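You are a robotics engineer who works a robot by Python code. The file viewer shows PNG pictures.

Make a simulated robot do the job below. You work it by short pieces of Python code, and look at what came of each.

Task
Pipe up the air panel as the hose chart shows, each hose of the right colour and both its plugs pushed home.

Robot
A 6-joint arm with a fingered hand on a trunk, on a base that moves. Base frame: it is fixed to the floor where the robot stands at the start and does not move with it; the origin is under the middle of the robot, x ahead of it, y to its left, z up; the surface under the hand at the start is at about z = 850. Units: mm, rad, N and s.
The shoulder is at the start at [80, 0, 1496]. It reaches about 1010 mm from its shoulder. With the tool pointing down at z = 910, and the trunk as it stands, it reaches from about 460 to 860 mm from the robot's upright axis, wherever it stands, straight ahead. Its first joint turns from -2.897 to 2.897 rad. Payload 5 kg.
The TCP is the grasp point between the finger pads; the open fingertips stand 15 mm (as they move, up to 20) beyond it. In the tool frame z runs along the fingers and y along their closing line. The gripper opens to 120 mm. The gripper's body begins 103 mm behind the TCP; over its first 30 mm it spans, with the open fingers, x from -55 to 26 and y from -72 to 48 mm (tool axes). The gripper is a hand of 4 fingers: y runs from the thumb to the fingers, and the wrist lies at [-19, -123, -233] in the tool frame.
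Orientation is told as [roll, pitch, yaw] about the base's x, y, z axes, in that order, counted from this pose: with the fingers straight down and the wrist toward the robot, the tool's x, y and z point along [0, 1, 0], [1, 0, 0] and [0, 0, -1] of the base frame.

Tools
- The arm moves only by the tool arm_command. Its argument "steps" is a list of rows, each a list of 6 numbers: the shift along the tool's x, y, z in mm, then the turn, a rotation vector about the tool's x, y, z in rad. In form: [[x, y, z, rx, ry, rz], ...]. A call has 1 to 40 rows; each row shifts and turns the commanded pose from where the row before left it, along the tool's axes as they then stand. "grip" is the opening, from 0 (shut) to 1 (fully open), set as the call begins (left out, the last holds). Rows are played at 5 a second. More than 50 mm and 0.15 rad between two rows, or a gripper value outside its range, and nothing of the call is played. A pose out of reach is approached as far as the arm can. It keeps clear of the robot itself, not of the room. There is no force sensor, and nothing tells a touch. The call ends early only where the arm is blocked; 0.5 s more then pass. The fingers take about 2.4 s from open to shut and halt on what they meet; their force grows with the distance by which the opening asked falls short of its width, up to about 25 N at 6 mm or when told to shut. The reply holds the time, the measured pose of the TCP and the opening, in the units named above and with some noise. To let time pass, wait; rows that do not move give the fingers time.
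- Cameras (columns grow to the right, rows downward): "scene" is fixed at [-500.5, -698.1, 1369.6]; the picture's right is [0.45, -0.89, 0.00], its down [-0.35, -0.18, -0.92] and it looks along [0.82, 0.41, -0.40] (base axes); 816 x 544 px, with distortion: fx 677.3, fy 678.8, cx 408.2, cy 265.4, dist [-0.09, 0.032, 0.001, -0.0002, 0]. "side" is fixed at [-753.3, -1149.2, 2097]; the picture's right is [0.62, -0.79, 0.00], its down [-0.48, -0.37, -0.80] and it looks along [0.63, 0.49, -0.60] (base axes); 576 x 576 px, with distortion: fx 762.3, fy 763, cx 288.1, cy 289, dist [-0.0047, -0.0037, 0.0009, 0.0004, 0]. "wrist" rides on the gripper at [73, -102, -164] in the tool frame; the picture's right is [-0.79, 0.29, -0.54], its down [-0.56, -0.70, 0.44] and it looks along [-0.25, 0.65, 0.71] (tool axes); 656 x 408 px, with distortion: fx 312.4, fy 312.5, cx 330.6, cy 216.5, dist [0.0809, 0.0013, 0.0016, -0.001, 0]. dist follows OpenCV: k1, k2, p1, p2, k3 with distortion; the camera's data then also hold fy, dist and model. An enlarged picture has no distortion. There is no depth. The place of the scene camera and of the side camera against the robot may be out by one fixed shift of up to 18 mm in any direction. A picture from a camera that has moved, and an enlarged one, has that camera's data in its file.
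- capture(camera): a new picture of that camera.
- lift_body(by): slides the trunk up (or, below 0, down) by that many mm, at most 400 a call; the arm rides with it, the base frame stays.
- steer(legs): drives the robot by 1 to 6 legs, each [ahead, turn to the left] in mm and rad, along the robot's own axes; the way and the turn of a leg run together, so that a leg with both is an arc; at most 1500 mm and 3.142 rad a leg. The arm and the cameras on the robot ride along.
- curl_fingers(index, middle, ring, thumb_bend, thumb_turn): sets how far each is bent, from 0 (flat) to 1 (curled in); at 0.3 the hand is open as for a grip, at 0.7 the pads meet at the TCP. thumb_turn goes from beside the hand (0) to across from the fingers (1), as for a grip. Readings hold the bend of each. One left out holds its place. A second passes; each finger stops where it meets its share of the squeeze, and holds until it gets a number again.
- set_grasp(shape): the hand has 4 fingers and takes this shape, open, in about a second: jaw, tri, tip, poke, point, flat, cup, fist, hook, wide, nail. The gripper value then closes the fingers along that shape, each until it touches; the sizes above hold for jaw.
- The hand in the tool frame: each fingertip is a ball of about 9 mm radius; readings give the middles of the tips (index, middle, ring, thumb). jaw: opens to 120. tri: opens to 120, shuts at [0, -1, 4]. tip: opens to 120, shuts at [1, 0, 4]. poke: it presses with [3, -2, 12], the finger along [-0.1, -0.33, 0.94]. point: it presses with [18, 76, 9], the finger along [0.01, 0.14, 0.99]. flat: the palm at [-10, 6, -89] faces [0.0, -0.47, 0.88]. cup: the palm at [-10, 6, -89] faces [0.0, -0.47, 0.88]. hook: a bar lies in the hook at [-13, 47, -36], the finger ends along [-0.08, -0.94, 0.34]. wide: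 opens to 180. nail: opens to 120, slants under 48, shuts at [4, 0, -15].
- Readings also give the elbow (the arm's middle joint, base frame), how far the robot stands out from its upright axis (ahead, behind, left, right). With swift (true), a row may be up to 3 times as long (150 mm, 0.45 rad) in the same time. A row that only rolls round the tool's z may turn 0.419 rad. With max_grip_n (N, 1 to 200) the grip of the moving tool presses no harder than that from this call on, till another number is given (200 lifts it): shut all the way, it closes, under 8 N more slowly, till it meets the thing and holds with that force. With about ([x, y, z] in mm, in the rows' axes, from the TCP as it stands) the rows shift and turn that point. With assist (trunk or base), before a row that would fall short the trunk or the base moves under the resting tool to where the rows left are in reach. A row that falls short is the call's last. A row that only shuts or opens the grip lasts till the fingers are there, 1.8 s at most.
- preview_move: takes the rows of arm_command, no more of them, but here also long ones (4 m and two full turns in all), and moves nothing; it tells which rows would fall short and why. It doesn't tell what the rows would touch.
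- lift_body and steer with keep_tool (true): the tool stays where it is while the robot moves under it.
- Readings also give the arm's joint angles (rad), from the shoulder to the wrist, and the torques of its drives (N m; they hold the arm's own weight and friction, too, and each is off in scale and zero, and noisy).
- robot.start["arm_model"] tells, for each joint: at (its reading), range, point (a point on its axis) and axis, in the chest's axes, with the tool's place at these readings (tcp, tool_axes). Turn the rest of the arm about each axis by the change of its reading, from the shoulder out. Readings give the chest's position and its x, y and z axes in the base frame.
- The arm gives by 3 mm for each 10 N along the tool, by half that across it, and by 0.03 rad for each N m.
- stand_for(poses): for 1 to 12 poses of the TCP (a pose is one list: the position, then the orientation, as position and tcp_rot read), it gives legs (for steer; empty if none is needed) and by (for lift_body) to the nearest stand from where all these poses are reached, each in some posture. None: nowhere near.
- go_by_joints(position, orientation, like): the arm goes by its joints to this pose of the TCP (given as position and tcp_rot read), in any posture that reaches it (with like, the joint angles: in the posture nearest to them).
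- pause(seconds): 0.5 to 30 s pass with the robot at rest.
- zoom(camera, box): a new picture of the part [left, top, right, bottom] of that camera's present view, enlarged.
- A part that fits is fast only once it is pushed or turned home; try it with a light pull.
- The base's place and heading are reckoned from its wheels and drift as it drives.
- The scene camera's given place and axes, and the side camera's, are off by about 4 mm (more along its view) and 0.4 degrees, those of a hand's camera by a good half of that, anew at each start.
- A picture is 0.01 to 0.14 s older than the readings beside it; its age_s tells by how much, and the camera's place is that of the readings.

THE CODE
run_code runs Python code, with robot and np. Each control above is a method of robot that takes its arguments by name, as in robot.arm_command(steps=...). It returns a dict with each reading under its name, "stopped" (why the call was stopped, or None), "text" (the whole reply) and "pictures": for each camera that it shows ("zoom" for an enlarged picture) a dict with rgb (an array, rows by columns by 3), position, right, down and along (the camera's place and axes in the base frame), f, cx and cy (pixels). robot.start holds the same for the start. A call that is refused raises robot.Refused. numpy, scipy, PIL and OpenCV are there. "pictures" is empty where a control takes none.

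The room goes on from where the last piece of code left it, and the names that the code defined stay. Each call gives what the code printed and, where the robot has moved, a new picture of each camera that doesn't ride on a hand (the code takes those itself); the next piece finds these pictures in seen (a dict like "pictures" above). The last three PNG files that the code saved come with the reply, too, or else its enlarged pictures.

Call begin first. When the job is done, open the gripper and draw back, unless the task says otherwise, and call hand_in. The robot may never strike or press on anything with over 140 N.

Request:
begin()

```text
The code runs in /workdir/runs/start0.
time: 0.0
position: [567.8, 180.5, 1102.9]
tcp_rot: [0.0, -0.001, 0.002]
gripper_width: 119.6
shape: jaw
bend: [0.3, 0.3, 0.3, 0.3, 0.97]
fingertips: [[8.1, 67.9, 3.9], [-13.5, 69.2, 5.1], [-35.9, 69.4, 0.3], [0.3, -69.0, 1.7]]
joint angles: [-0.414, 0.255, 0.0, 2.147, -0.25, -1.791, 0.281]
joint torques: [-0.05, 11.29, -0.46, 10.53, -0.25, 1.14, 0.12]
elbow: [206.9, 56.2, 1114.6]
trunk travel left (down, up): [-775.0, 65.0]
robot x, y, heading: [-2.7, -2.3, 0.002]
stands out: [659.0, 296.0, 338.0, 338.0]
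chest position: [0.2, -0.6, 1496.4]
chest axes: [[1.0, 0.0, -0.0001], [0.0, 1.0, -0.0001], [0.0001, 0.0001, 1.0]]
at 0 s; pictures: scene, side
```

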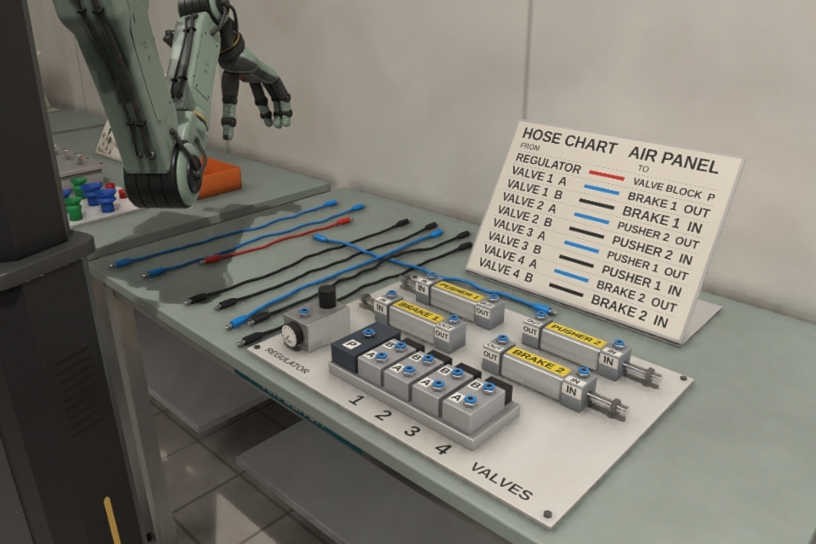

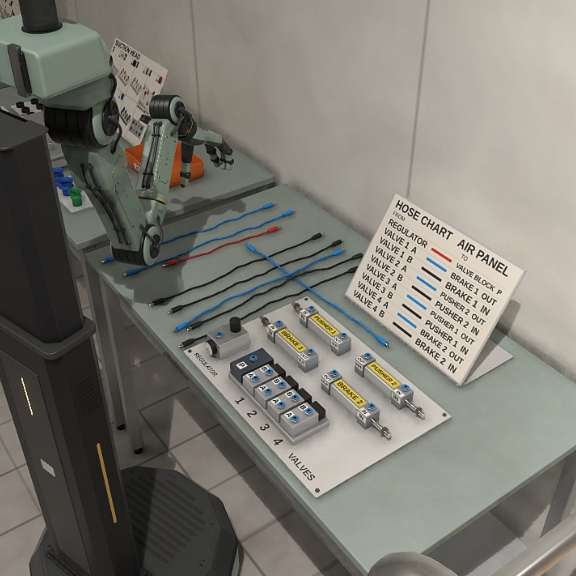

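```python
import json, os
from PIL import Image
print(robot.start.keys())
print(robot.start['arm_model'])
def save(p,name):
    Image.fromarray(np.asarray(p['rgb']).astype(np.uint8)).save(name)
r=robot.zoom(camera='scene',box=[460,110,760,350]); save(r['pictures']['zoom'],'z1.png'); print({k:v for k,v in r['pictures']['zoom'].items() if k!='rgb'}, r['pictures']['zoom']['rgb'].shape)
r=robot.zoom(camera='scene',box=[260,260,680,470]); save(r['pictures']['zoom'],'z2.png')
r=robot.zoom(camera='scene',box=[90,180,570,370]); save(r['pictures']['zoom'],'z3.png')
print(r['text'])
```

```text
dict_keys(['stopped', 'text', 'time', 'position', 'tcp_rot', 'gripper_width', 'shape', 'bend', 'fingertips', 'joint angles', 'joint torques', 'elbow', 'trunk travel left (down, up)', 'robot x, y, heading', 'stands out', 'chest position', 'chest axes', 'pictures', 'arm_model'])
{'at': [-0.41329, 0.25517, 0.0, 2.14641, -0.25011, -1.79088, 0.28135], 'range': [[-2.86234, 2.86234], [-1.15192, 2.16421], [0.0, 0.0], [0.03491, 2.56563], [-2.86234, 2.86234], [-2.00713, 2.00713], [-3.00197, 3.00197]], 'point': [[79.9, -0.1, 105.1], [79.9, -0.1, 0.1], [108.1, 12.3, -118.1], [208.3, 56.3, -384.1], [301.6, 97.2, -329.8], [444.3, 159.8, -159.2], [486.5, 159.8, -215.1]], 'axis': [[0.0001, 0.0001, -1.0], [0.4017, -0.9158, 0.0], [0.0, 0.0, 0.0], [0.4017, -0.9158, 0.0], [0.6174, 0.2708, 0.7386], [0.2218, -0.9607, 0.1668], [0.6018, 0.0003, -0.7987]], 'slides': [False, False, False, False, False, False, False], 'tcp': [567.2, 179.3, -392.2], 'tool_axes': [[-0.0001, 1.0, 0.0003], [1.0, 0.0001, -0.0001], [-0.0001, 0.0003, -1.0]]}
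{'position': array([-500.5, -698.1, 1369.6]), 'right': array([ 0.4517, -0.8922,  0.    ]), 'down': array([-0.3526, -0.1785, -0.9186]), 'along': array([ 0.8195,  0.4149, -0.3952]), 'f': 1492.1, 'cx': -47.8, 'cy': 351.8, 'age_s': 0.025} (542, 816, 3)
1.67 times; it has an f, cx and cy of its own
at 0 s; pictures: z1.png, z2.png, z3.png
```

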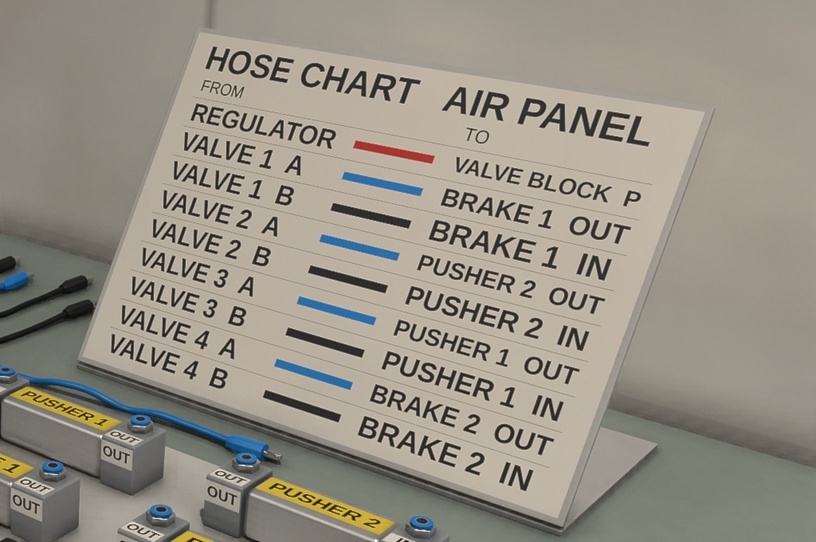

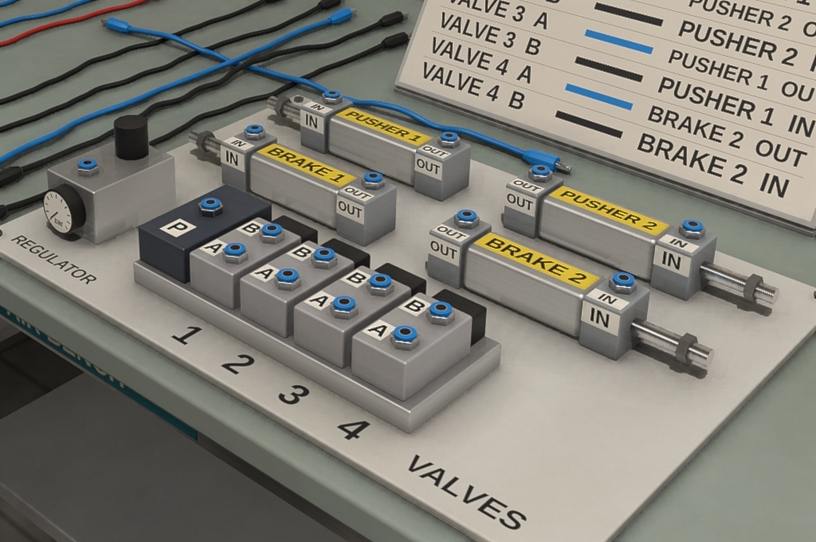

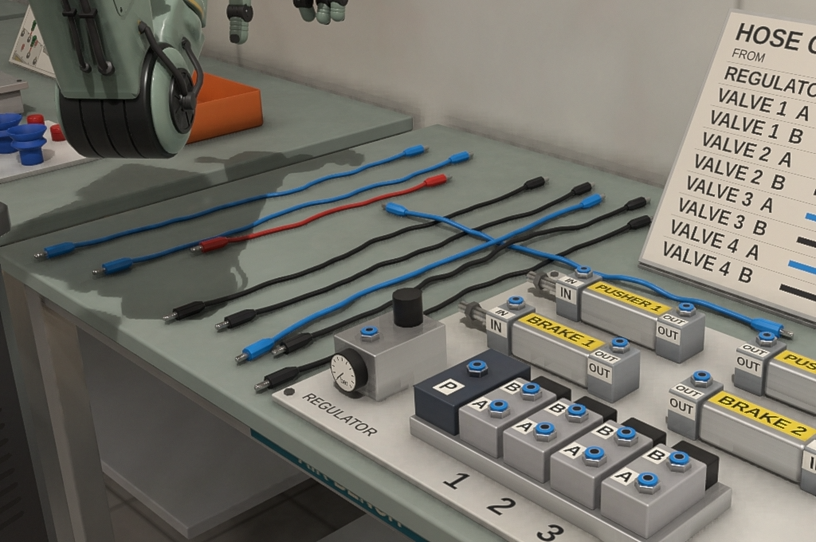

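```python
r=robot.capture(camera='wrist'); save(r['pictures']['wrist'],'z1.png'); print({k:v for k,v in r['pictures']['wrist'].items() if k!='rgb'})
r=robot.zoom(camera='scene',box=[175,270,311,360]); save(r['pictures']['zoom'],'z2.png')
r=robot.zoom(camera='scene',box=[380,335,516,425]); save(r['pictures']['zoom'],'z3.png')
print({k:v for k,v in robot.start['pictures']['scene'].items() if k!='rgb'})
print({k:v for k,v in robot.start['pictures']['side'].items() if k!='rgb'})
import time
```

```text
{'position': array([ 464.9,  252.1, 1266.6]), 'right': array([ 0.2868, -0.7897,  0.5424]), 'down': array([-0.7015, -0.5587, -0.4425]), 'along': array([ 0.6524, -0.2536, -0.7141]), 'f': 312.4, 'cx': 330.6, 'cy': 216.5, 'fy': 312.5, 'dist': array([ 0.0809,  0.0013,  0.0016, -0.001 ,  0.    ]), 'model': 'radial', 'age_s': 0.023}
{'position': array([-500.5, -698.1, 1369.6]), 'right': array([ 0.4517, -0.8922,  0.    ]), 'down': array([-0.3526, -0.1785, -0.9186]), 'along': array([ 0.8195,  0.4149, -0.3952]), 'f': 677.3, 'cx': 408.2, 'cy': 265.4, 'fy': 678.8, 'dist': array([-0.09  ,  0.032 ,  0.001 , -0.0002,  0.    ]), 'model': 'radial', 'age_s': 0.025}
{'position': array([ -753.3, -1149.2,  2097. ]), 'right': array([ 0.6171, -0.7869,  0.    ]), 'down': array([-0.4751, -0.3726, -0.7972]), 'along': array([ 0.6273,  0.4919, -0.6038]), 'f': 762.3, 'cx': 288.1, 'cy': 289.0, 'fy': 763.0, 'dist': array([-0.0047, -0.0037,  0.0009,  0.0004,  0.    ]), 'model': 'radial', 'age_s': 0.017}
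at 0 s; pictures: z1.png, z2.png, z3.png
```

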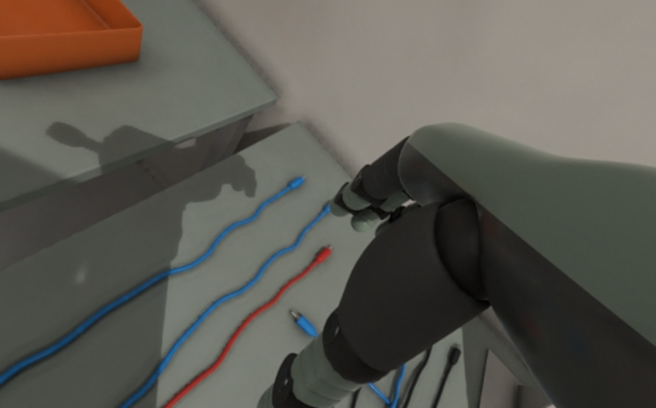

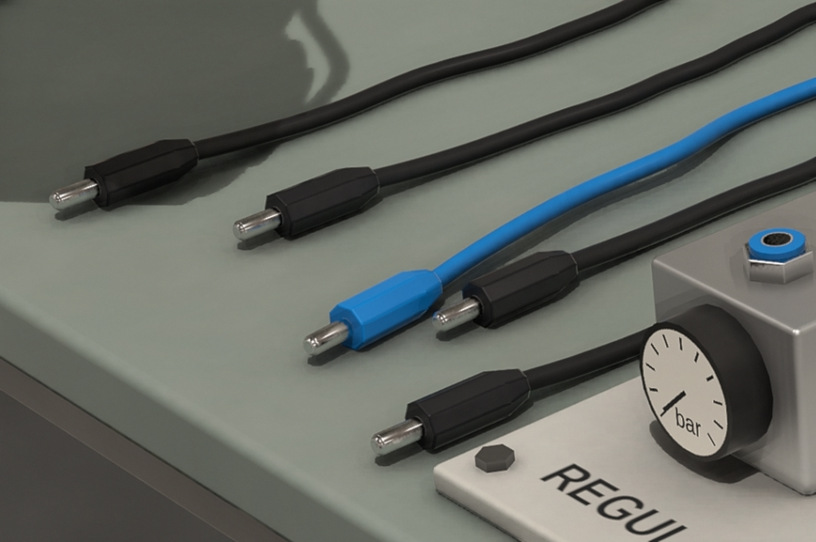

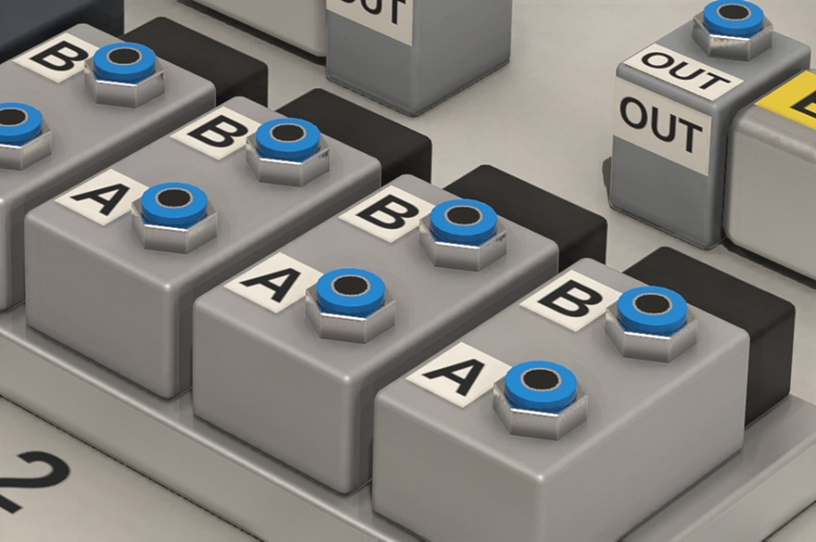

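```python
lib = r'''
import numpy as np, cv2, time, pickle
from PIL import Image, ImageDraw
from scipy.spatial.transform import Rotation as Rot
from scipy.optimize import least_squares
np.set_printoptions(precision=2,suppress=True,linewidth=160)
R0=np.array([[0,1,0],[1,0,0],[0,0,-1.]]).T
def rpy2R(r): return Rot.from_euler('xyz',r).as_matrix()@R0
def R2rpy(R): return Rot.from_matrix(R@R0.T).as_euler('xyz')
def rv(v): return Rot.from_rotvec(np.asarray(v,float)).as_matrix()
def unit(v): v=np.asarray(v,float); return v/np.linalg.norm(v)
def camR(c):
    M=np.array([c['right'],c['down'],c['along']],float)
    u,s,vt=np.linalg.svd(M); return u@vt
def camK(c): return np.array([[c['f'],0,c['cx']],[0,c.get('fy',c['f']),c['cy']],[0,0,1.]])
def proj(c,P):
    P=np.asarray(P,float); one=P.ndim==1; P=np.atleast_2d(P)
    q=(P-np.asarray(c['position']))@camR(c).T
    x=q[:,0]/q[:,2]; y=q[:,1]/q[:,2]
    if 'dist' in c and c['dist'] is not None:
        k1,k2,p1,p2,k3=c['dist']; r2=x*x+y*y; g=1+k1*r2+k2*r2**2+k3*r2**3
        x,y=x*g+2*p1*x*y+p2*(r2+2*x*x), y*g+p1*(r2+2*y*y)+2*p2*x*y
    o=np.c_[c['f']*x+c['cx'],c.get('fy',c['f'])*y+c['cy']]
    return o[0] if one else o
def ray(c,uv):
    uv=np.asarray(uv,float).reshape(-1,1,2)
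    d=np.asarray(c['dist'],float) if 'dist' in c else np.zeros(5)
    n=cv2.undistortPoints(uv,camK(c),d).reshape(-1,2)
    v=np.c_[n,np.ones(len(n))]@camR(c); v/=np.linalg.norm(v,axis=1)[:,None]
    return v[0] if len(v)==1 else v
def onz(c,uv,z):
    d=ray(c,uv); o=np.asarray(c['position'],float)
    if d.ndim==1: return o+d*(z-o[2])/d[2]
    return o+d*((z-o[2])/d[:,2])[:,None]
def tri(obs):
    A=np.zeros((3,3)); b=np.zeros(3)
    for c,uv in obs:
        d=ray(c,uv); M=np.eye(3)-np.outer(d,d); A+=M; b+=M@np.asarray(c['position'])
    P=np.linalg.solve(A,b)
    res=[np.linalg.norm(np.cross(ray(c,uv),P-c['position'])) for c,uv in obs]
    return P,np.array(res)
def save(p,name):
    a=p['rgb'] if isinstance(p,dict) else p
    Image.fromarray(np.asarray(a).astype(np.uint8)).save(name)
def meta(p): return {k:v for k,v in p.items() if k!='rgb'}
'''
open('lib0.py','w').write(lib); exec(lib)
SC=robot.start['pictures']['scene']; SD=robot.start['pictures']['side']
ports_sc={'REG':(304,312),'P':(369,332),'1A':(381,354),'1B':(401,343),'2A':(409,369),'2B':(429,357),'3A':(439,383),'3B':(457,371),'4A':(470,399),'4B':(489,385),
'B1IN':(392,293),'B1OUT':(454,318),'P1IN':(433,275),'P1OUT':(494,296),'B2OUT':(502,339),'B2IN':(583,371),'P2OUT':(541,314),'P2IN':(619,343)}
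for k,v in ports_sc.items(): print(k,onz(SC,v,900))
for v in [(250,347),(550,527),(694,378),(90,262),(330,188)]: print(v,onz(SC,v,853))
r=robot.zoom(camera='side',box=[180,290,440,450]); save(r['pictures']['zoom'],'z1.png'); print(meta(r['pictures']['zoom']))
r=robot.zoom(camera='side',box=[90,180,400,380]); save(r['pictures']['zoom'],'z2.png'); print(meta(r['pictures']['zoom']))
r=robot.zoom(camera='scene',box=[170,10,350,150]); save(r['pictures']['zoom'],'z3.png')
```

```text
REG [ 242.88 -144.68  900.  ]
P [ 233.54 -263.65  900.  ]
1A [ 187.87 -308.51  900.  ]
1B [ 226.36 -318.91  900.  ]
2A [ 171.22 -359.19  900.  ]
2B [ 210.04 -369.54  900.  ]
3A [ 158.87 -407.54  900.  ]
3B [ 194.79 -416.69  900.  ]
4A [ 143.87 -455.48  900.  ]
4B [ 182.72 -465.23  900.  ]
B1IN [ 361.92 -232.37  900.  ]
B1OUT [ 327.84 -355.1   900.  ]
P1IN [ 455.6  -261.27  900.  ]
P1OUT [ 425.36 -382.3   900.  ]
B2OUT [ 300.07 -440.43  900.  ]
B2IN [ 267.53 -563.22  900.  ]
P2OUT [ 398.72 -467.49  900.  ]
P2IN [ 362.38 -591.32  900.  ]
(250, 347) [184.09 -82.79 853.  ]
(550, 527) [  31.76 -591.87  853.  ]
(694, 378) [ 395.48 -696.61  853.  ]
(90, 262) [300.51 417.67 853.  ]
(330, 188) [937.22 260.76 853.  ]
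{'position': array([ -753.3, -1149.2,  2097. ]), 'right': array([ 0.62, -0.79,  0.  ]), 'down': array([-0.48, -0.37, -0.8 ]), 'along': array([ 0.63,  0.49, -0.6 ]), 'f': 1688.7, 'cx': 239.4, 'cy': 108.7, 'age_s': 0.017}
{'position': array([ -753.3, -1149.2,  2097. ]), 'right': array([ 0.62, -0.79,  0.  ]), 'down': array([-0.48, -0.37, -0.8 ]), 'along': array([ 0.63,  0.49, -0.6 ]), 'f': 1415.2, 'cx': 368.1, 'cy': 304.8, 'age_s': 0.017}
at 0 s; pictures: z1.png, z2.png, z3.png
```

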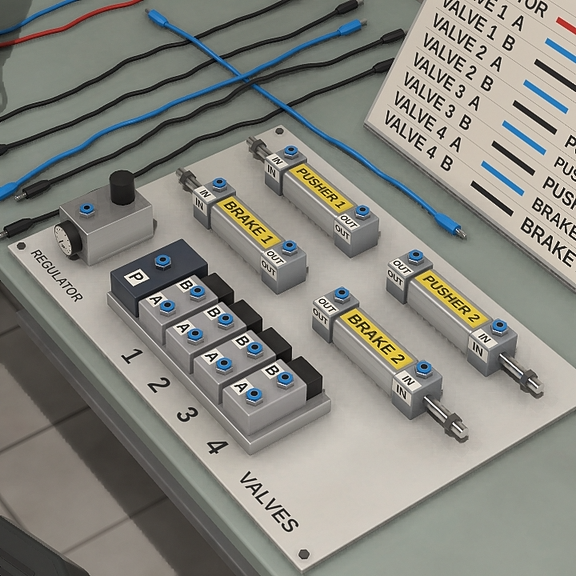

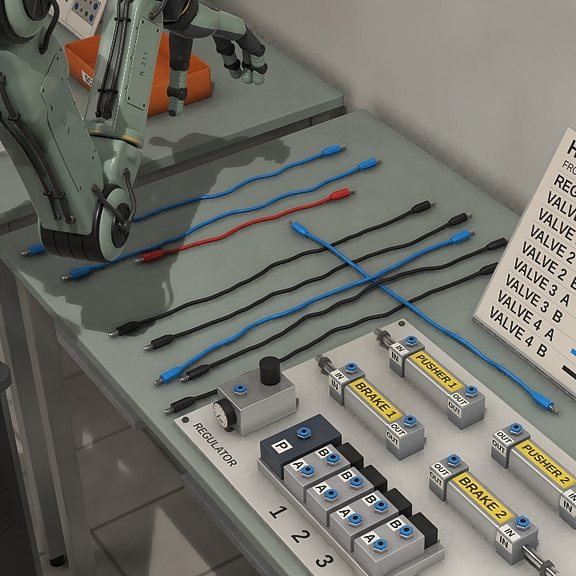

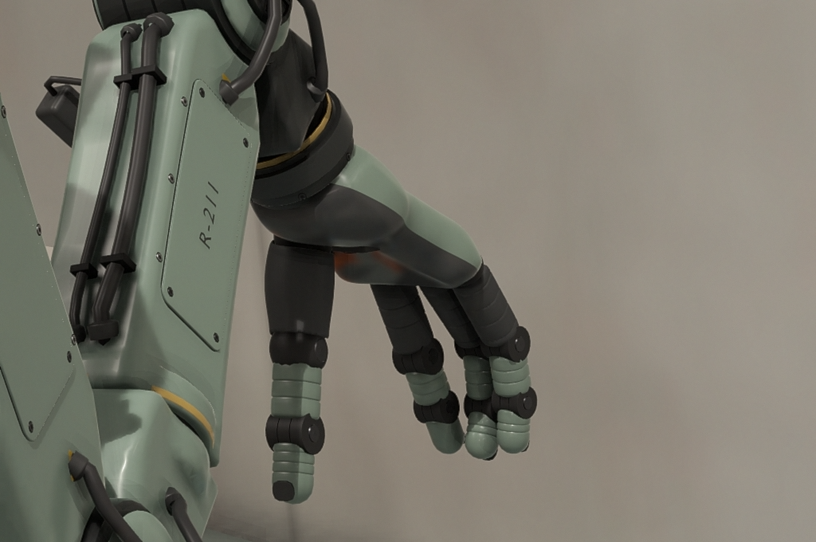

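```python
lib1 = r'''
AM=robot.start['arm_model']
Q0=np.array(AM['at']); QR=np.array(AM['range']); PT=np.array(AM['point']); AX=np.array(AM['axis'])
TCP0=np.array(AM['tcp']); TA0=np.array(AM['tool_axes']).T
ACT=[0,1,3,4,5,6]
def fk_chest(q,full=False):
    R=np.eye(3); t=np.zeros(3); pts=[]; axs=[]
    for i in ACT:
        pts.append(R@PT[i]+t); axs.append(R@AX[i])
        Ri=rv(unit(AX[i])*(q[i]-Q0[i])); ti=PT[i]-Ri@PT[i]
        t=R@ti+t; R=R@Ri
    if full: return R@TCP0+t, R@TA0, np.array(pts), np.array(axs)
    return R@TCP0+t, R@TA0
def Rz(a): return rv([0,0,a])
def fk(q,base=(0,0,0,1496.4),full=False):
    o=fk_chest(q,True); B=Rz(base[2]); c=np.array([base[0],base[1],base[3]])
    if full: return B@o[0]+c,B@o[1],o[2]@B.T+c,o[3]@B.T
    return B@o[0]+c,B@o[1]
def ik(p,R,q0,base,iters=60):
    q=np.array(q0,float)
    for it in range(iters):
        pp,RR,pts,axs=fk(q,base,True)
        e=np.r_[(p-pp)/300,Rot.from_matrix(R@RR.T).as_rotvec()]
        if np.linalg.norm(e)<2e-4: return q,True
        J=np.r_[np.cross(axs,pp-pts).T/300,axs.T]
        dq=J.T@np.linalg.solve(J@J.T+1e-3*np.eye(6),e)
        m=np.abs(dq).max()
        if m>0.4: dq*=0.4/m
        q[ACT]+=dq; q=np.clip(q,QR[:,0],QR[:,1])
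    return q,False
def margin(q): return np.min(np.minimum(q-QR[:,0],QR[:,1]-q)[ACT])
'''
open('lib1.py','w').write(lib1); exec(lib1)
print(fk(robot.start['joint angles'],full=True))
print(fk(np.zeros(7),full=True))
print(robot.preview_move(steps=[[-580,-280,-50,0,0,0]])['text'])
```

```text
(array([ 566.98,  179.62, 1104.31]), array([[-0.,  1.,  0.],
       [ 1.,  0.,  0.],
       [ 0.,  0., -1.]]), array([[  79.9 ,   -0.1 , 1601.5 ],
       [  79.9 ,   -0.1 , 1496.5 ],
       [ 208.2 ,   56.36, 1112.28],
       [ 301.45,   97.32, 1166.62],
       [ 444.04,  159.99, 1337.28],
       [ 486.25,  160.04, 1281.39]]), array([[ 0.  ,  0.  , -1.  ],
       [ 0.4 , -0.92,  0.  ],
       [ 0.4 , -0.92,  0.  ],
       [ 0.62,  0.27,  0.74],
       [ 0.22, -0.96,  0.17],
       [ 0.6 ,  0.  , -0.8 ]]))
(array([ 37.93,  19.43, 489.44]), array([[-0. ,  0.8, -0.6],
       [ 1. ,  0. ,  0. ],
       [ 0. , -0.6, -0.8]]), array([[  79.9 ,   -0.1 , 1601.5 ],
       [  79.9 ,   -0.09, 1496.5 ],
       [ 118.61,    0.  , 1089.34],
       [  79.99,   -0.02,  980.55],
       [  79.95,    0.02,  749.5 ],
       [  80.02,   -0.02,  679.46]]), array([[ 0.,  0., -1.],
       [ 0., -1., -0.],
       [ 0., -1., -0.],
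       [ 0.,  0., -1.],
       [ 0., -1., -0.],
       [ 0.,  0., -1.]]))
would fall short: row 1 (row 1: joint 3, 5 at its end (1 is at the shoulder); short by 298.0 mm and 0.0 rad; no clear posture reaches the last pose from here; it does with the base -200.0 mm ahead and 0.0 to the left; it does with the tool turned by [0.0, -0.262, 0.0] rad about the base axes; with assist the robot looks for a place from which the rows are in reach)
fingertips at the last pose, as now bent (base frame): [[355.0, -393.0, 1149.0], [356.0, -415.0, 1148.0], [356.0, -437.0, 1153.0], [218.0, -401.0, 1152.0]]
at 0 s; pictures: scene, side
```

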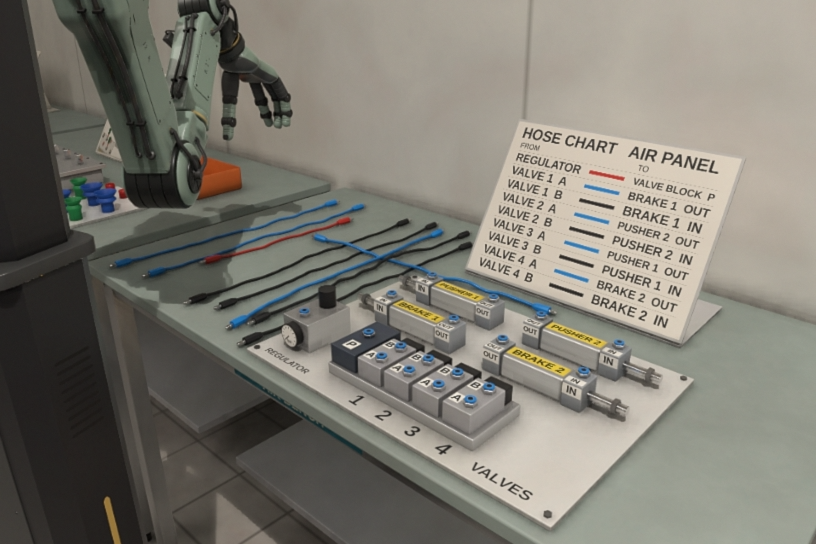

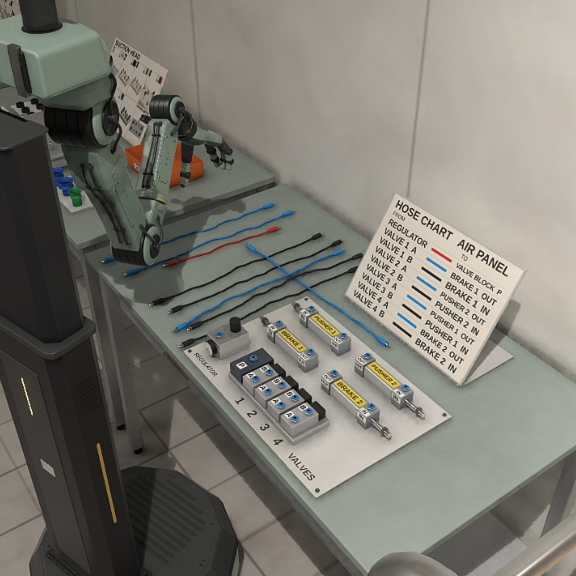

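```python
for n,a,b in [('BL',(467,272),(345,297)),('BR',(682,343),(463,386)),('TL',(520,120),(396,194)),('TR',(746,157),(527,270)),('panel',(550,527),(319,497)),('panel',(694,378),(453,415)),('panel',(247,347),(184,350)),('knob',(327,287),(235,319)),('foot',(722,307),(514,357))]:
    print(n,tri([(SC,a),(SD,b)]))
r=robot.capture(camera='wrist'); print(r.keys(), r['text'])
L=[]
for i in range(8):
    r=robot.pause(seconds=0.5); L.append(np.r_[r['position'],np.array(r['tcp_rot'])*1000,r['robot x, y, heading'],r['chest position']])
L=np.array(L); print(L); print(L.std(0))
L=[robot.capture(camera='wrist')['pictures']['wrist']['position'] for i in range(4)]; print(np.array(L))
```

```text
BL (array([ 625.41, -259.92,  835.87]), array([4.03, 4.03]))
BR (array([ 517.32, -672.33,  836.55]), array([4.84, 4.84]))
TL (array([ 763.11, -306.63, 1110.56]), array([6.16, 6.16]))
TR (array([ 656.66, -714.3 , 1111.34]), array([4.81, 4.81]))
panel (array([  63.28, -587.77,  818.99]), array([3.51, 3.51]))
panel (array([ 419.94, -699.39,  836.06]), array([3.74, 3.74]))
panel (array([192.29, -75.76, 845.5 ]), array([5.08, 5.08]))
knob (array([ 292.88, -159.76,  922.21]), array([4.46, 4.46]))
foot (array([ 687.68, -722.5 ,  834.59]), array([4.84, 4.84]))
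dict_keys(['stopped', 'text', 'taken', 'pictures']) taken
[[ 567.8  180.5 1102.9    0.    -1.     2.    -2.7   -2.3    0.     0.2   -0.6 1496.4]
 [ 567.8  180.5 1102.9    0.    -1.     2.    -2.7   -2.3    0.     0.2   -0.6 1496.4]
 [ 567.8  180.5 1102.9    0.    -1.     2.    -2.7   -2.3    0.     0.2   -0.6 1496.4]
 [ 567.8  180.5 1102.9    0.    -1.     2.    -2.7   -2.3    0.     0.2   -0.6 1496.4]
 [ 567.8  180.5 1102.9    0.    -1.     2.    -2.7   -2.3    0.     0.2   -0.6 1496.4]
 [ 567.8  180.5 1102.9    0.    -1.     2.    -2.7   -2.3    0.     0.2   -0.6 1496.4]
 [ 567.8  180.5 1102.9    0.    -1.     2.    -2.7   -2.3    0.     0.2   -0.6 1496.4]
 [ 567.8  180.5 1102.9    0.    -1.     2.    -2.7   -2.3    0.     0.2   -0.6 1496.4]]
[0. 0. 0. 0. 0. 0. 0. 0. 0. 0. 0. 0.]
[[ 464.9  252.1 1266.6]
 [ 464.9  252.1 1266.6]
 [ 464.9  252.1 1266.6]
 [ 464.9  252.1 1266.6]]
at 4 s; pictures: scene, side
```

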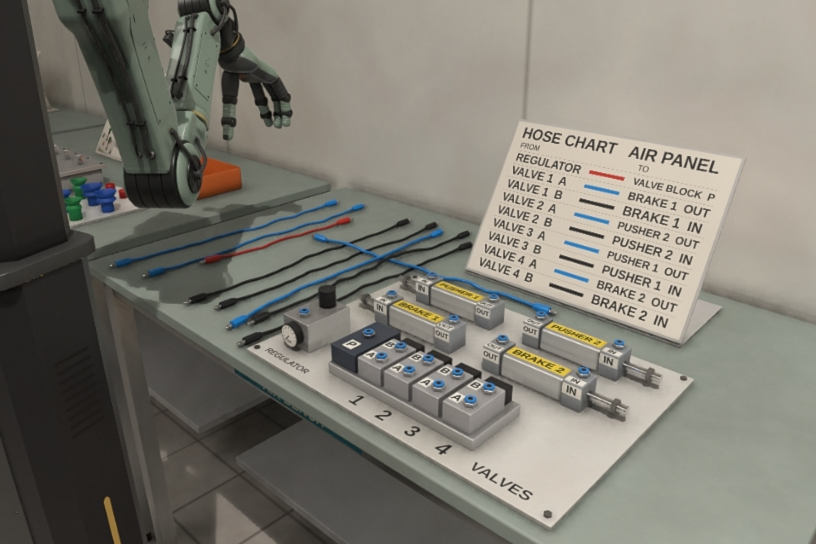

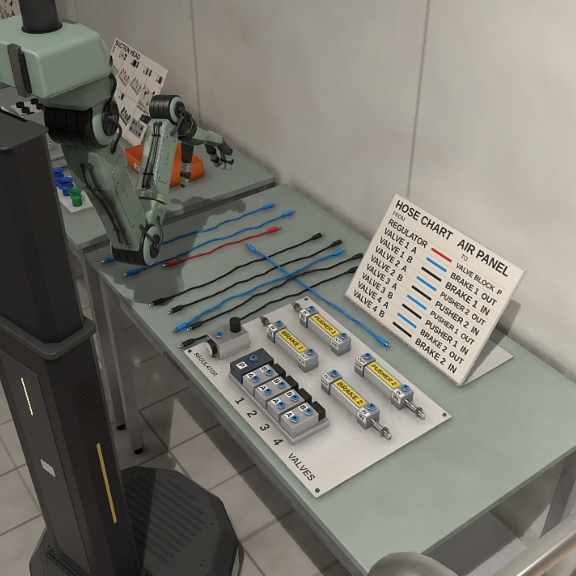

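```python
lib2 = r'''
class S: pass
if 'st' not in globals():
    st=S(); st.r=robot.start; st.p=np.array([567.1,179.4,1104.2]); st.R=R0.copy(); st.log=[]
def upd(r):
    if 'position' in r: st.r=r
    return r
def meas(): return np.array(st.r['position'],float), rpy2R(st.r['tcp_rot'])
def basenow():
    c=st.r['chest position']; a=np.array(st.r['chest axes'])
    return (c[0],c[1],np.arctan2(a[0][1],a[0][0]),c[2])
def qnow(): return np.array(st.r['joint angles'],float)
def sync():
    st.p,st.R=meas()
def interp(p0,Ra,p1,Rb,step,astep,about=None):
    about=np.zeros(3) if about is None else np.asarray(about,float)
    w=Rot.from_matrix(Rb@Ra.T).as_rotvec(); a0=p0+Ra@about; a1=p1+Rb@about
    n=int(max(1,np.ceil((np.linalg.norm(a1-a0)+np.linalg.norm(w)*np.linalg.norm(about))/step),np.ceil(np.linalg.norm(w)/astep)))
    out=[]
    for i in range(1,n+1):
        R=rv(w*i/n)@Ra; out.append((a0+(a1-a0)*i/n-R@about,R))
    return out
def rows_of(poses,p,R):
    rows=[]
    for pp,RR in poses:
        rows.append([float(x) for x in np.r_[R.T@(pp-p),Rot.from_matrix(R.T@RR).as_rotvec()]]); p,R=pp,RR
    return rows
def check(poses,q=None,base=None):
    q=qnow() if q is None else q; base=basenow() if base is None else base; m=9; jump=0
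    for i,(p,R) in enumerate(poses):
        q2,ok=ik(p,R,q,base)
        if not ok: return False,i,q2,m,jump
        jump=max(jump,np.abs(q2-q).max()); q=q2; m=min(m,margin(q))
    return True,len(poses),q,m,jump
class MoveErr(Exception): pass
def play(poses,grip=None,chk=True,**kw):
    if chk:
        c=check(poses)
        if not c[0]: raise MoveErr('not reachable %s of %d'%(c,len(poses)))
    for i in range(0,len(poses),40):
        part=poses[i:i+40]
        a=dict(kw)
        if grip is not None and i==0: a['grip']=grip
        r=upd(robot.arm_command(steps=rows_of(part,st.p,st.R),**a))
        st.p,st.R=part[-1][0].copy(),part[-1][1].copy()
        if r['stopped']:
            print(r['text']); sync(); raise MoveErr(r['stopped'])
    return r
def move(p=None,R=None,step=35,astep=0.1,about=None,**kw):
    p=st.p if p is None else np.asarray(p,float); R=st.R if R is None else R
    return play(interp(st.p,st.R,p,R,step,astep,about),**kw)
def err():
    p,R=meas(); return np.r_[p-st.p,Rot.from_matrix(R@st.R.T).as_rotvec()*1000]
def grip(g,n=None,rows=1):
    kw={} if n is None else {'max_grip_n':n}
    return upd(robot.arm_command(steps=[[0]*6]*rows,grip=g,**kw))
SIZE={'scene':(816,544),'side':(576,576),'wrist':(656,408)}
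def cap(c='wrist'): return robot.capture(camera=c)['pictures'][c]
def zoom_px(c,uv,k=6):
    W,H=SIZE[c]; w,h=W/k,H/k
    l=min(max(uv[0]-w/2,0),W-w); t=min(max(uv[1]-h/2,0),H-h)
    z=robot.zoom(camera=c,box=[float(l),float(t),float(l+w),float(t+h)])['pictures']['zoom']
    z['cam']=c; z['r']=st.r
    return z
def zoom_at(c,P,k=6):
    cc={'scene':SC,'side':SD}.get(c)
    if cc is None: cc=cap('wrist')
    return zoom_px(c,proj(cc,P),k)
def tile(ims,cols,name=None,scale=1):
    ims=[np.asarray(i['rgb'] if isinstance(i,dict) else i) for i in ims]
    if scale!=1: ims=[cv2.resize(i,None,fx=scale,fy=scale,interpolation=cv2.INTER_AREA if scale<1 else cv2.INTER_CUBIC) for i in ims]
    h=max(i.shape[0] for i in ims); w=max(i.shape[1] for i in ims); rows=(len(ims)+cols-1)//cols
    o=np.zeros((rows*h,cols*w,3),np.uint8)
    for k,i in enumerate(ims): o[(k//cols)*h:(k//cols)*h+i.shape[0],(k%cols)*w:(k%cols)*w+i.shape[1]]=i
    if name: save(o,name)
    return o
'''
open('lib2.py','w').write(lib2); exec(lib2)
upd(robot.lift_body(by=60)); st.p=st.p+[0,0,60]; print(err())
R=rpy2R([0,0,-0.9])
poses=interp(st.p,st.R,np.array([520,-100,1100.]),rpy2R([0,0,-0.5]),35,0.1); poses+=interp(*poses[-1],np.array([330,-450,1080.]),rpy2R([0,0,-1.1]),35,0.1)
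print(check(poses))
r=play(poses); print(r['text'],err())
ims=[]
for s in ['tip','nail','tri']:
    r=upd(robot.set_grasp(shape=s)); print(s,r['bend'],r['fingertips'],r['gripper_width'])
    a=zoom_at('scene',st.p+[0,0,70],2.5)
    r=grip(0.12,rows=12); print(s,r['bend'],r['fingertips'],r['gripper_width'])
    ims+=[a,zoom_at('scene',st.p+[0,0,70],2.5),cap()]
tile(ims,3,'z1.png',0.7)
```

```text
[ 0.1  0.2 -0.7  0.  -1.   2. ]
(True, 21, array([ 1.1 ,  0.12,  0.  ,  2.04,  0.  , -1.51, -0.  ]), np.float64(0.21914421153287544), np.float64(0.08701727293736966))
time: 10.1
position: [331.7, -450.2, 1078.9]
tcp_rot: [0.004, 0.003, -1.094]
gripper_width: 119.7
shape: jaw
bend: [0.3, 0.3, 0.3, 0.3, 0.97]
fingertips: [[8.1, 67.9, 3.9], [-13.5, 69.2, 5.1], [-35.9, 69.4, 0.3], [0.3, -69.0, 1.7]]
joint angles: [1.103, 0.124, 0.0, 2.033, 0.009, -1.515, -0.005]
joint torques: [-0.3, 9.9, -0.51, 12.46, 0.01, 1.23, 0.16]
elbow: [119.8, -79.5, 1157.5]
joints allow a turn about the tool's z of: [1.396, -1.571]
trunk travel left (down, up): [-835.0, 5.0]
robot x, y, heading: [-2.7, -2.3, 0.002]
stands out: [382.0, 296.0, 338.0, 545.0]
chest position: [-0.5, 1.0, 1555.8]
chest axes: [[1.0, 0.0, -0.0001], [0.0, 1.0, -0.0004], [0.0001, 0.0004, 1.0]] [ 1.7  -0.2  -1.1   4.49 -2.19  5.99]
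tip [0.31, 0.92, 0.92, 0.3, 0.97] [[1.2, 68.4, 3.4], [-11.0, -4.2, -54.0], [-33.8, -9.0, -59.9], [0.0, -70.4, 2.1]] 113.1
tip [0.65, 0.93, 0.95, 0.66, 1.0] [[2.3, 16.5, 4.5], [-11.2, -4.4, -54.0], [-33.6, -7.9, -64.7], [0.2, -17.7, 4.0]] 13.6
nail [0.32, 0.93, 0.95, 0.31, 0.97] [[0.5, 63.9, 5.4], [-11.2, -4.4, -54.0], [-33.6, -7.9, -64.7], [0.3, -68.2, 3.2]] 114.1
nail [0.73, 0.93, 0.95, 0.48, 1.0] [[5.5, 17.2, -13.8], [-11.1, -4.6, -55.8], [-33.6, -7.9, -64.7], [3.5, -17.7, -16.9]] 14.0
tri [0.3, 0.33, 0.95, 0.34, 0.97] [[11.5, 67.9, 5.0], [-10.9, 63.9, 4.3], [-33.6, -7.9, -64.7], [1.3, -69.4, 3.3]] 111.4
tri [0.65, 0.65, 0.95, 0.66, 1.0] [[10.9, 15.5, 5.0], [-10.5, 17.3, 5.3], [-33.6, -7.9, -64.7], [-0.1, -16.6, 3.4]] 13.4
at 28 s; pictures: scene, side, z1.png
```

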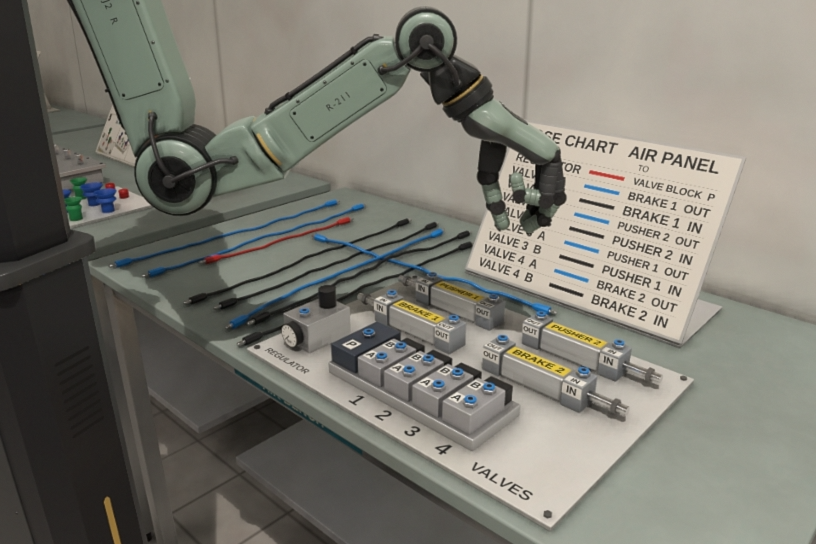

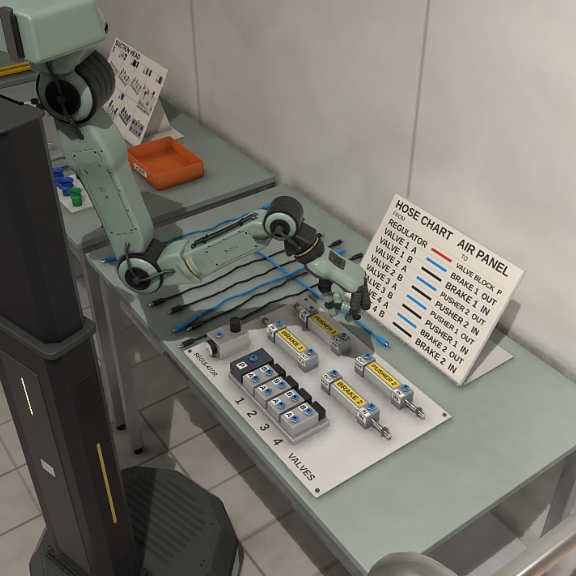

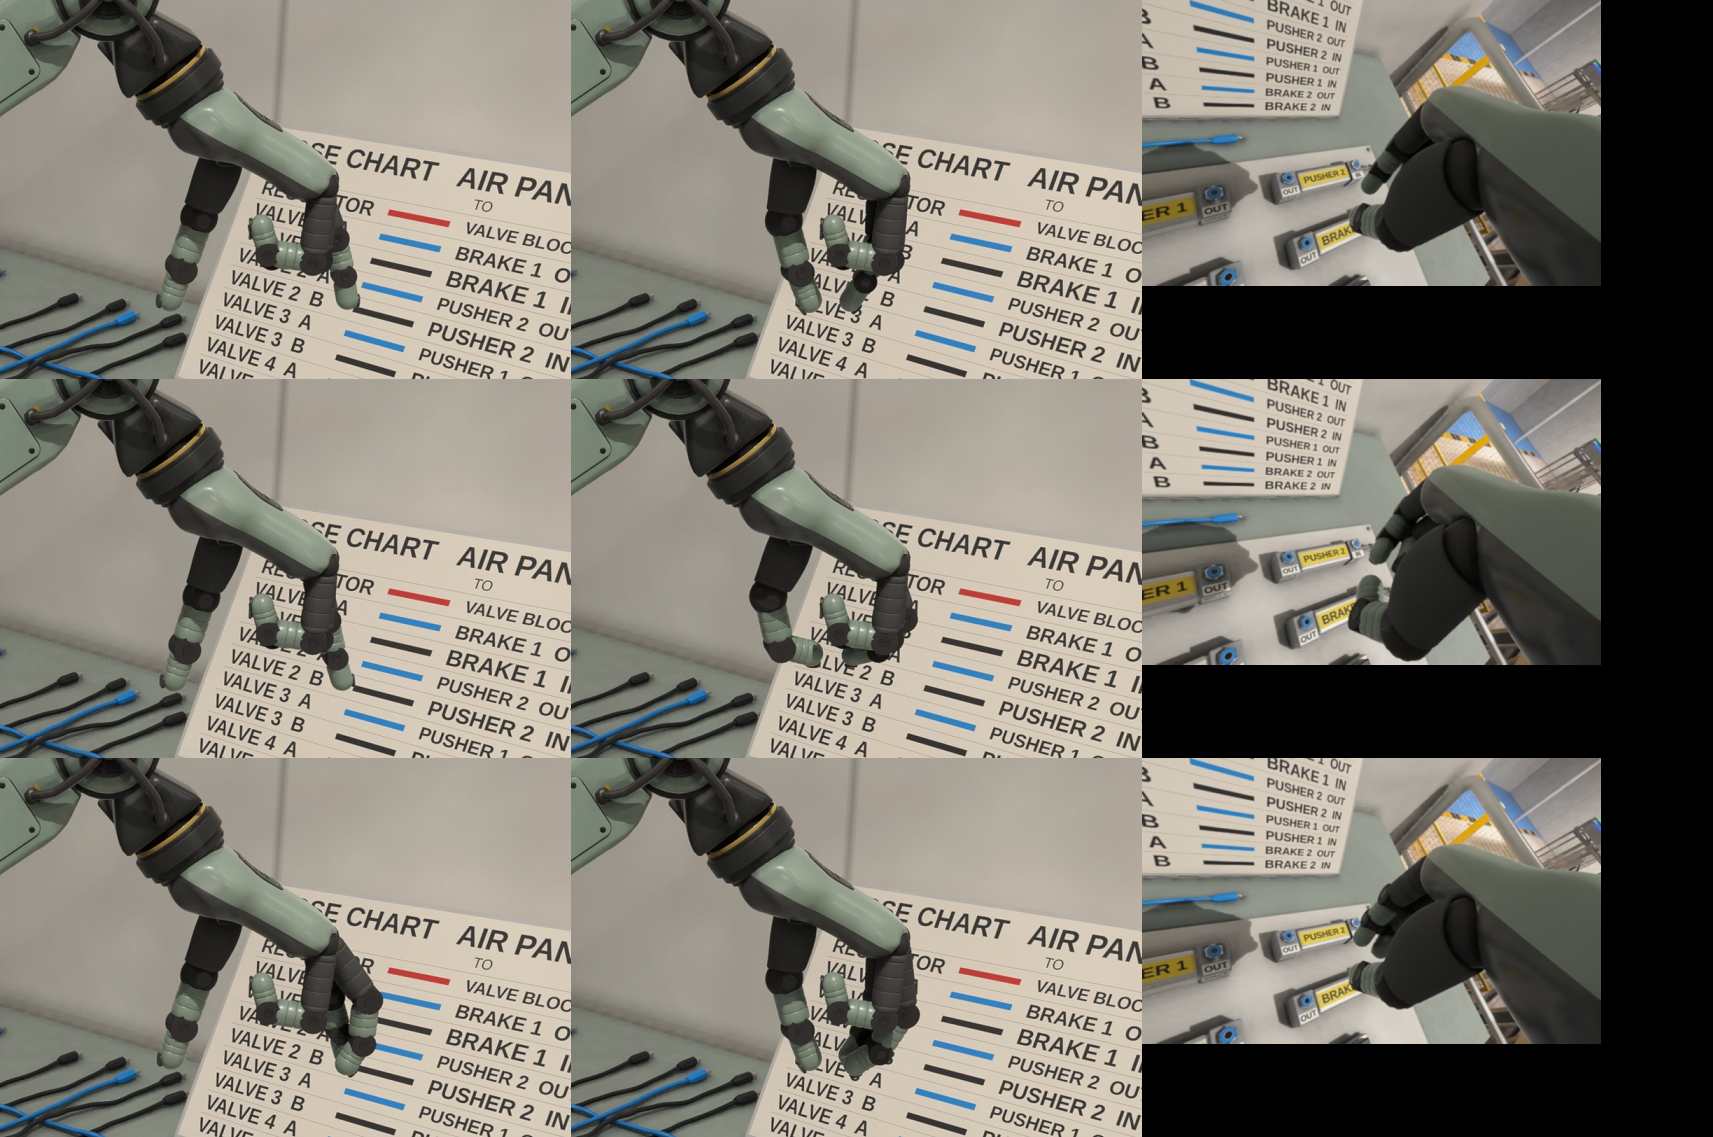

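```python
upd(robot.set_grasp(shape='tip')); grip(0.12,rows=10)
def Rins(az,a=np.radians(55)):
    f=np.array([np.cos(az),np.sin(az),0]); up=np.array([0,0,1.])
    z=np.sin(a)*f-np.cos(a)*up; y=np.cross(up,f); return np.c_[np.cross(y,z),y,z]
def Rpick(az,a=np.radians(55)):
    f=np.array([np.cos(az),np.sin(az),0]); up=np.array([0,0,1.])
    z=np.cos(a)*f-np.sin(a)*up; y=np.cross(up,f); return np.c_[np.cross(y,z),y,z]
R=Rins(np.radians(-93)); print(R)
poses=interp(st.p,st.R,np.array([230,-500,1080.]),R,35,0.1); print(check(poses))
r=play(poses); print(r['joint angles'],err())
t=time.time()
a=zoom_at('scene',st.p+R@[10,-50,-110],2.2); b=zoom_at('scene',st.p+R@[0,0,-20],6); c=zoom_at('side',st.p+R@[10,-50,-110],3.5); print(time.time()-t)
save(a,'z1.png'); save(b,'z2.png'); tile([c,cap()],2,'z3.png')
```

```text
[[ 0.03  1.   -0.04]
 [ 0.57 -0.05 -0.82]
 [-0.82  0.   -0.57]]
(True, 14, array([ 1.45, -0.14,  0.  ,  2.06,  0.61, -1.  , -1.82]), np.float64(0.4512220325769647), np.float64(0.1707761366008167))
[1.456, -0.131, 0.0, 2.059, 0.614, -1.007, -1.827] [ 0.9   0.   -0.8   2.08  2.9   4.36]
4.207077741622925
at 37 s; pictures: scene, side, z1.png, z2.png, z3.png
```

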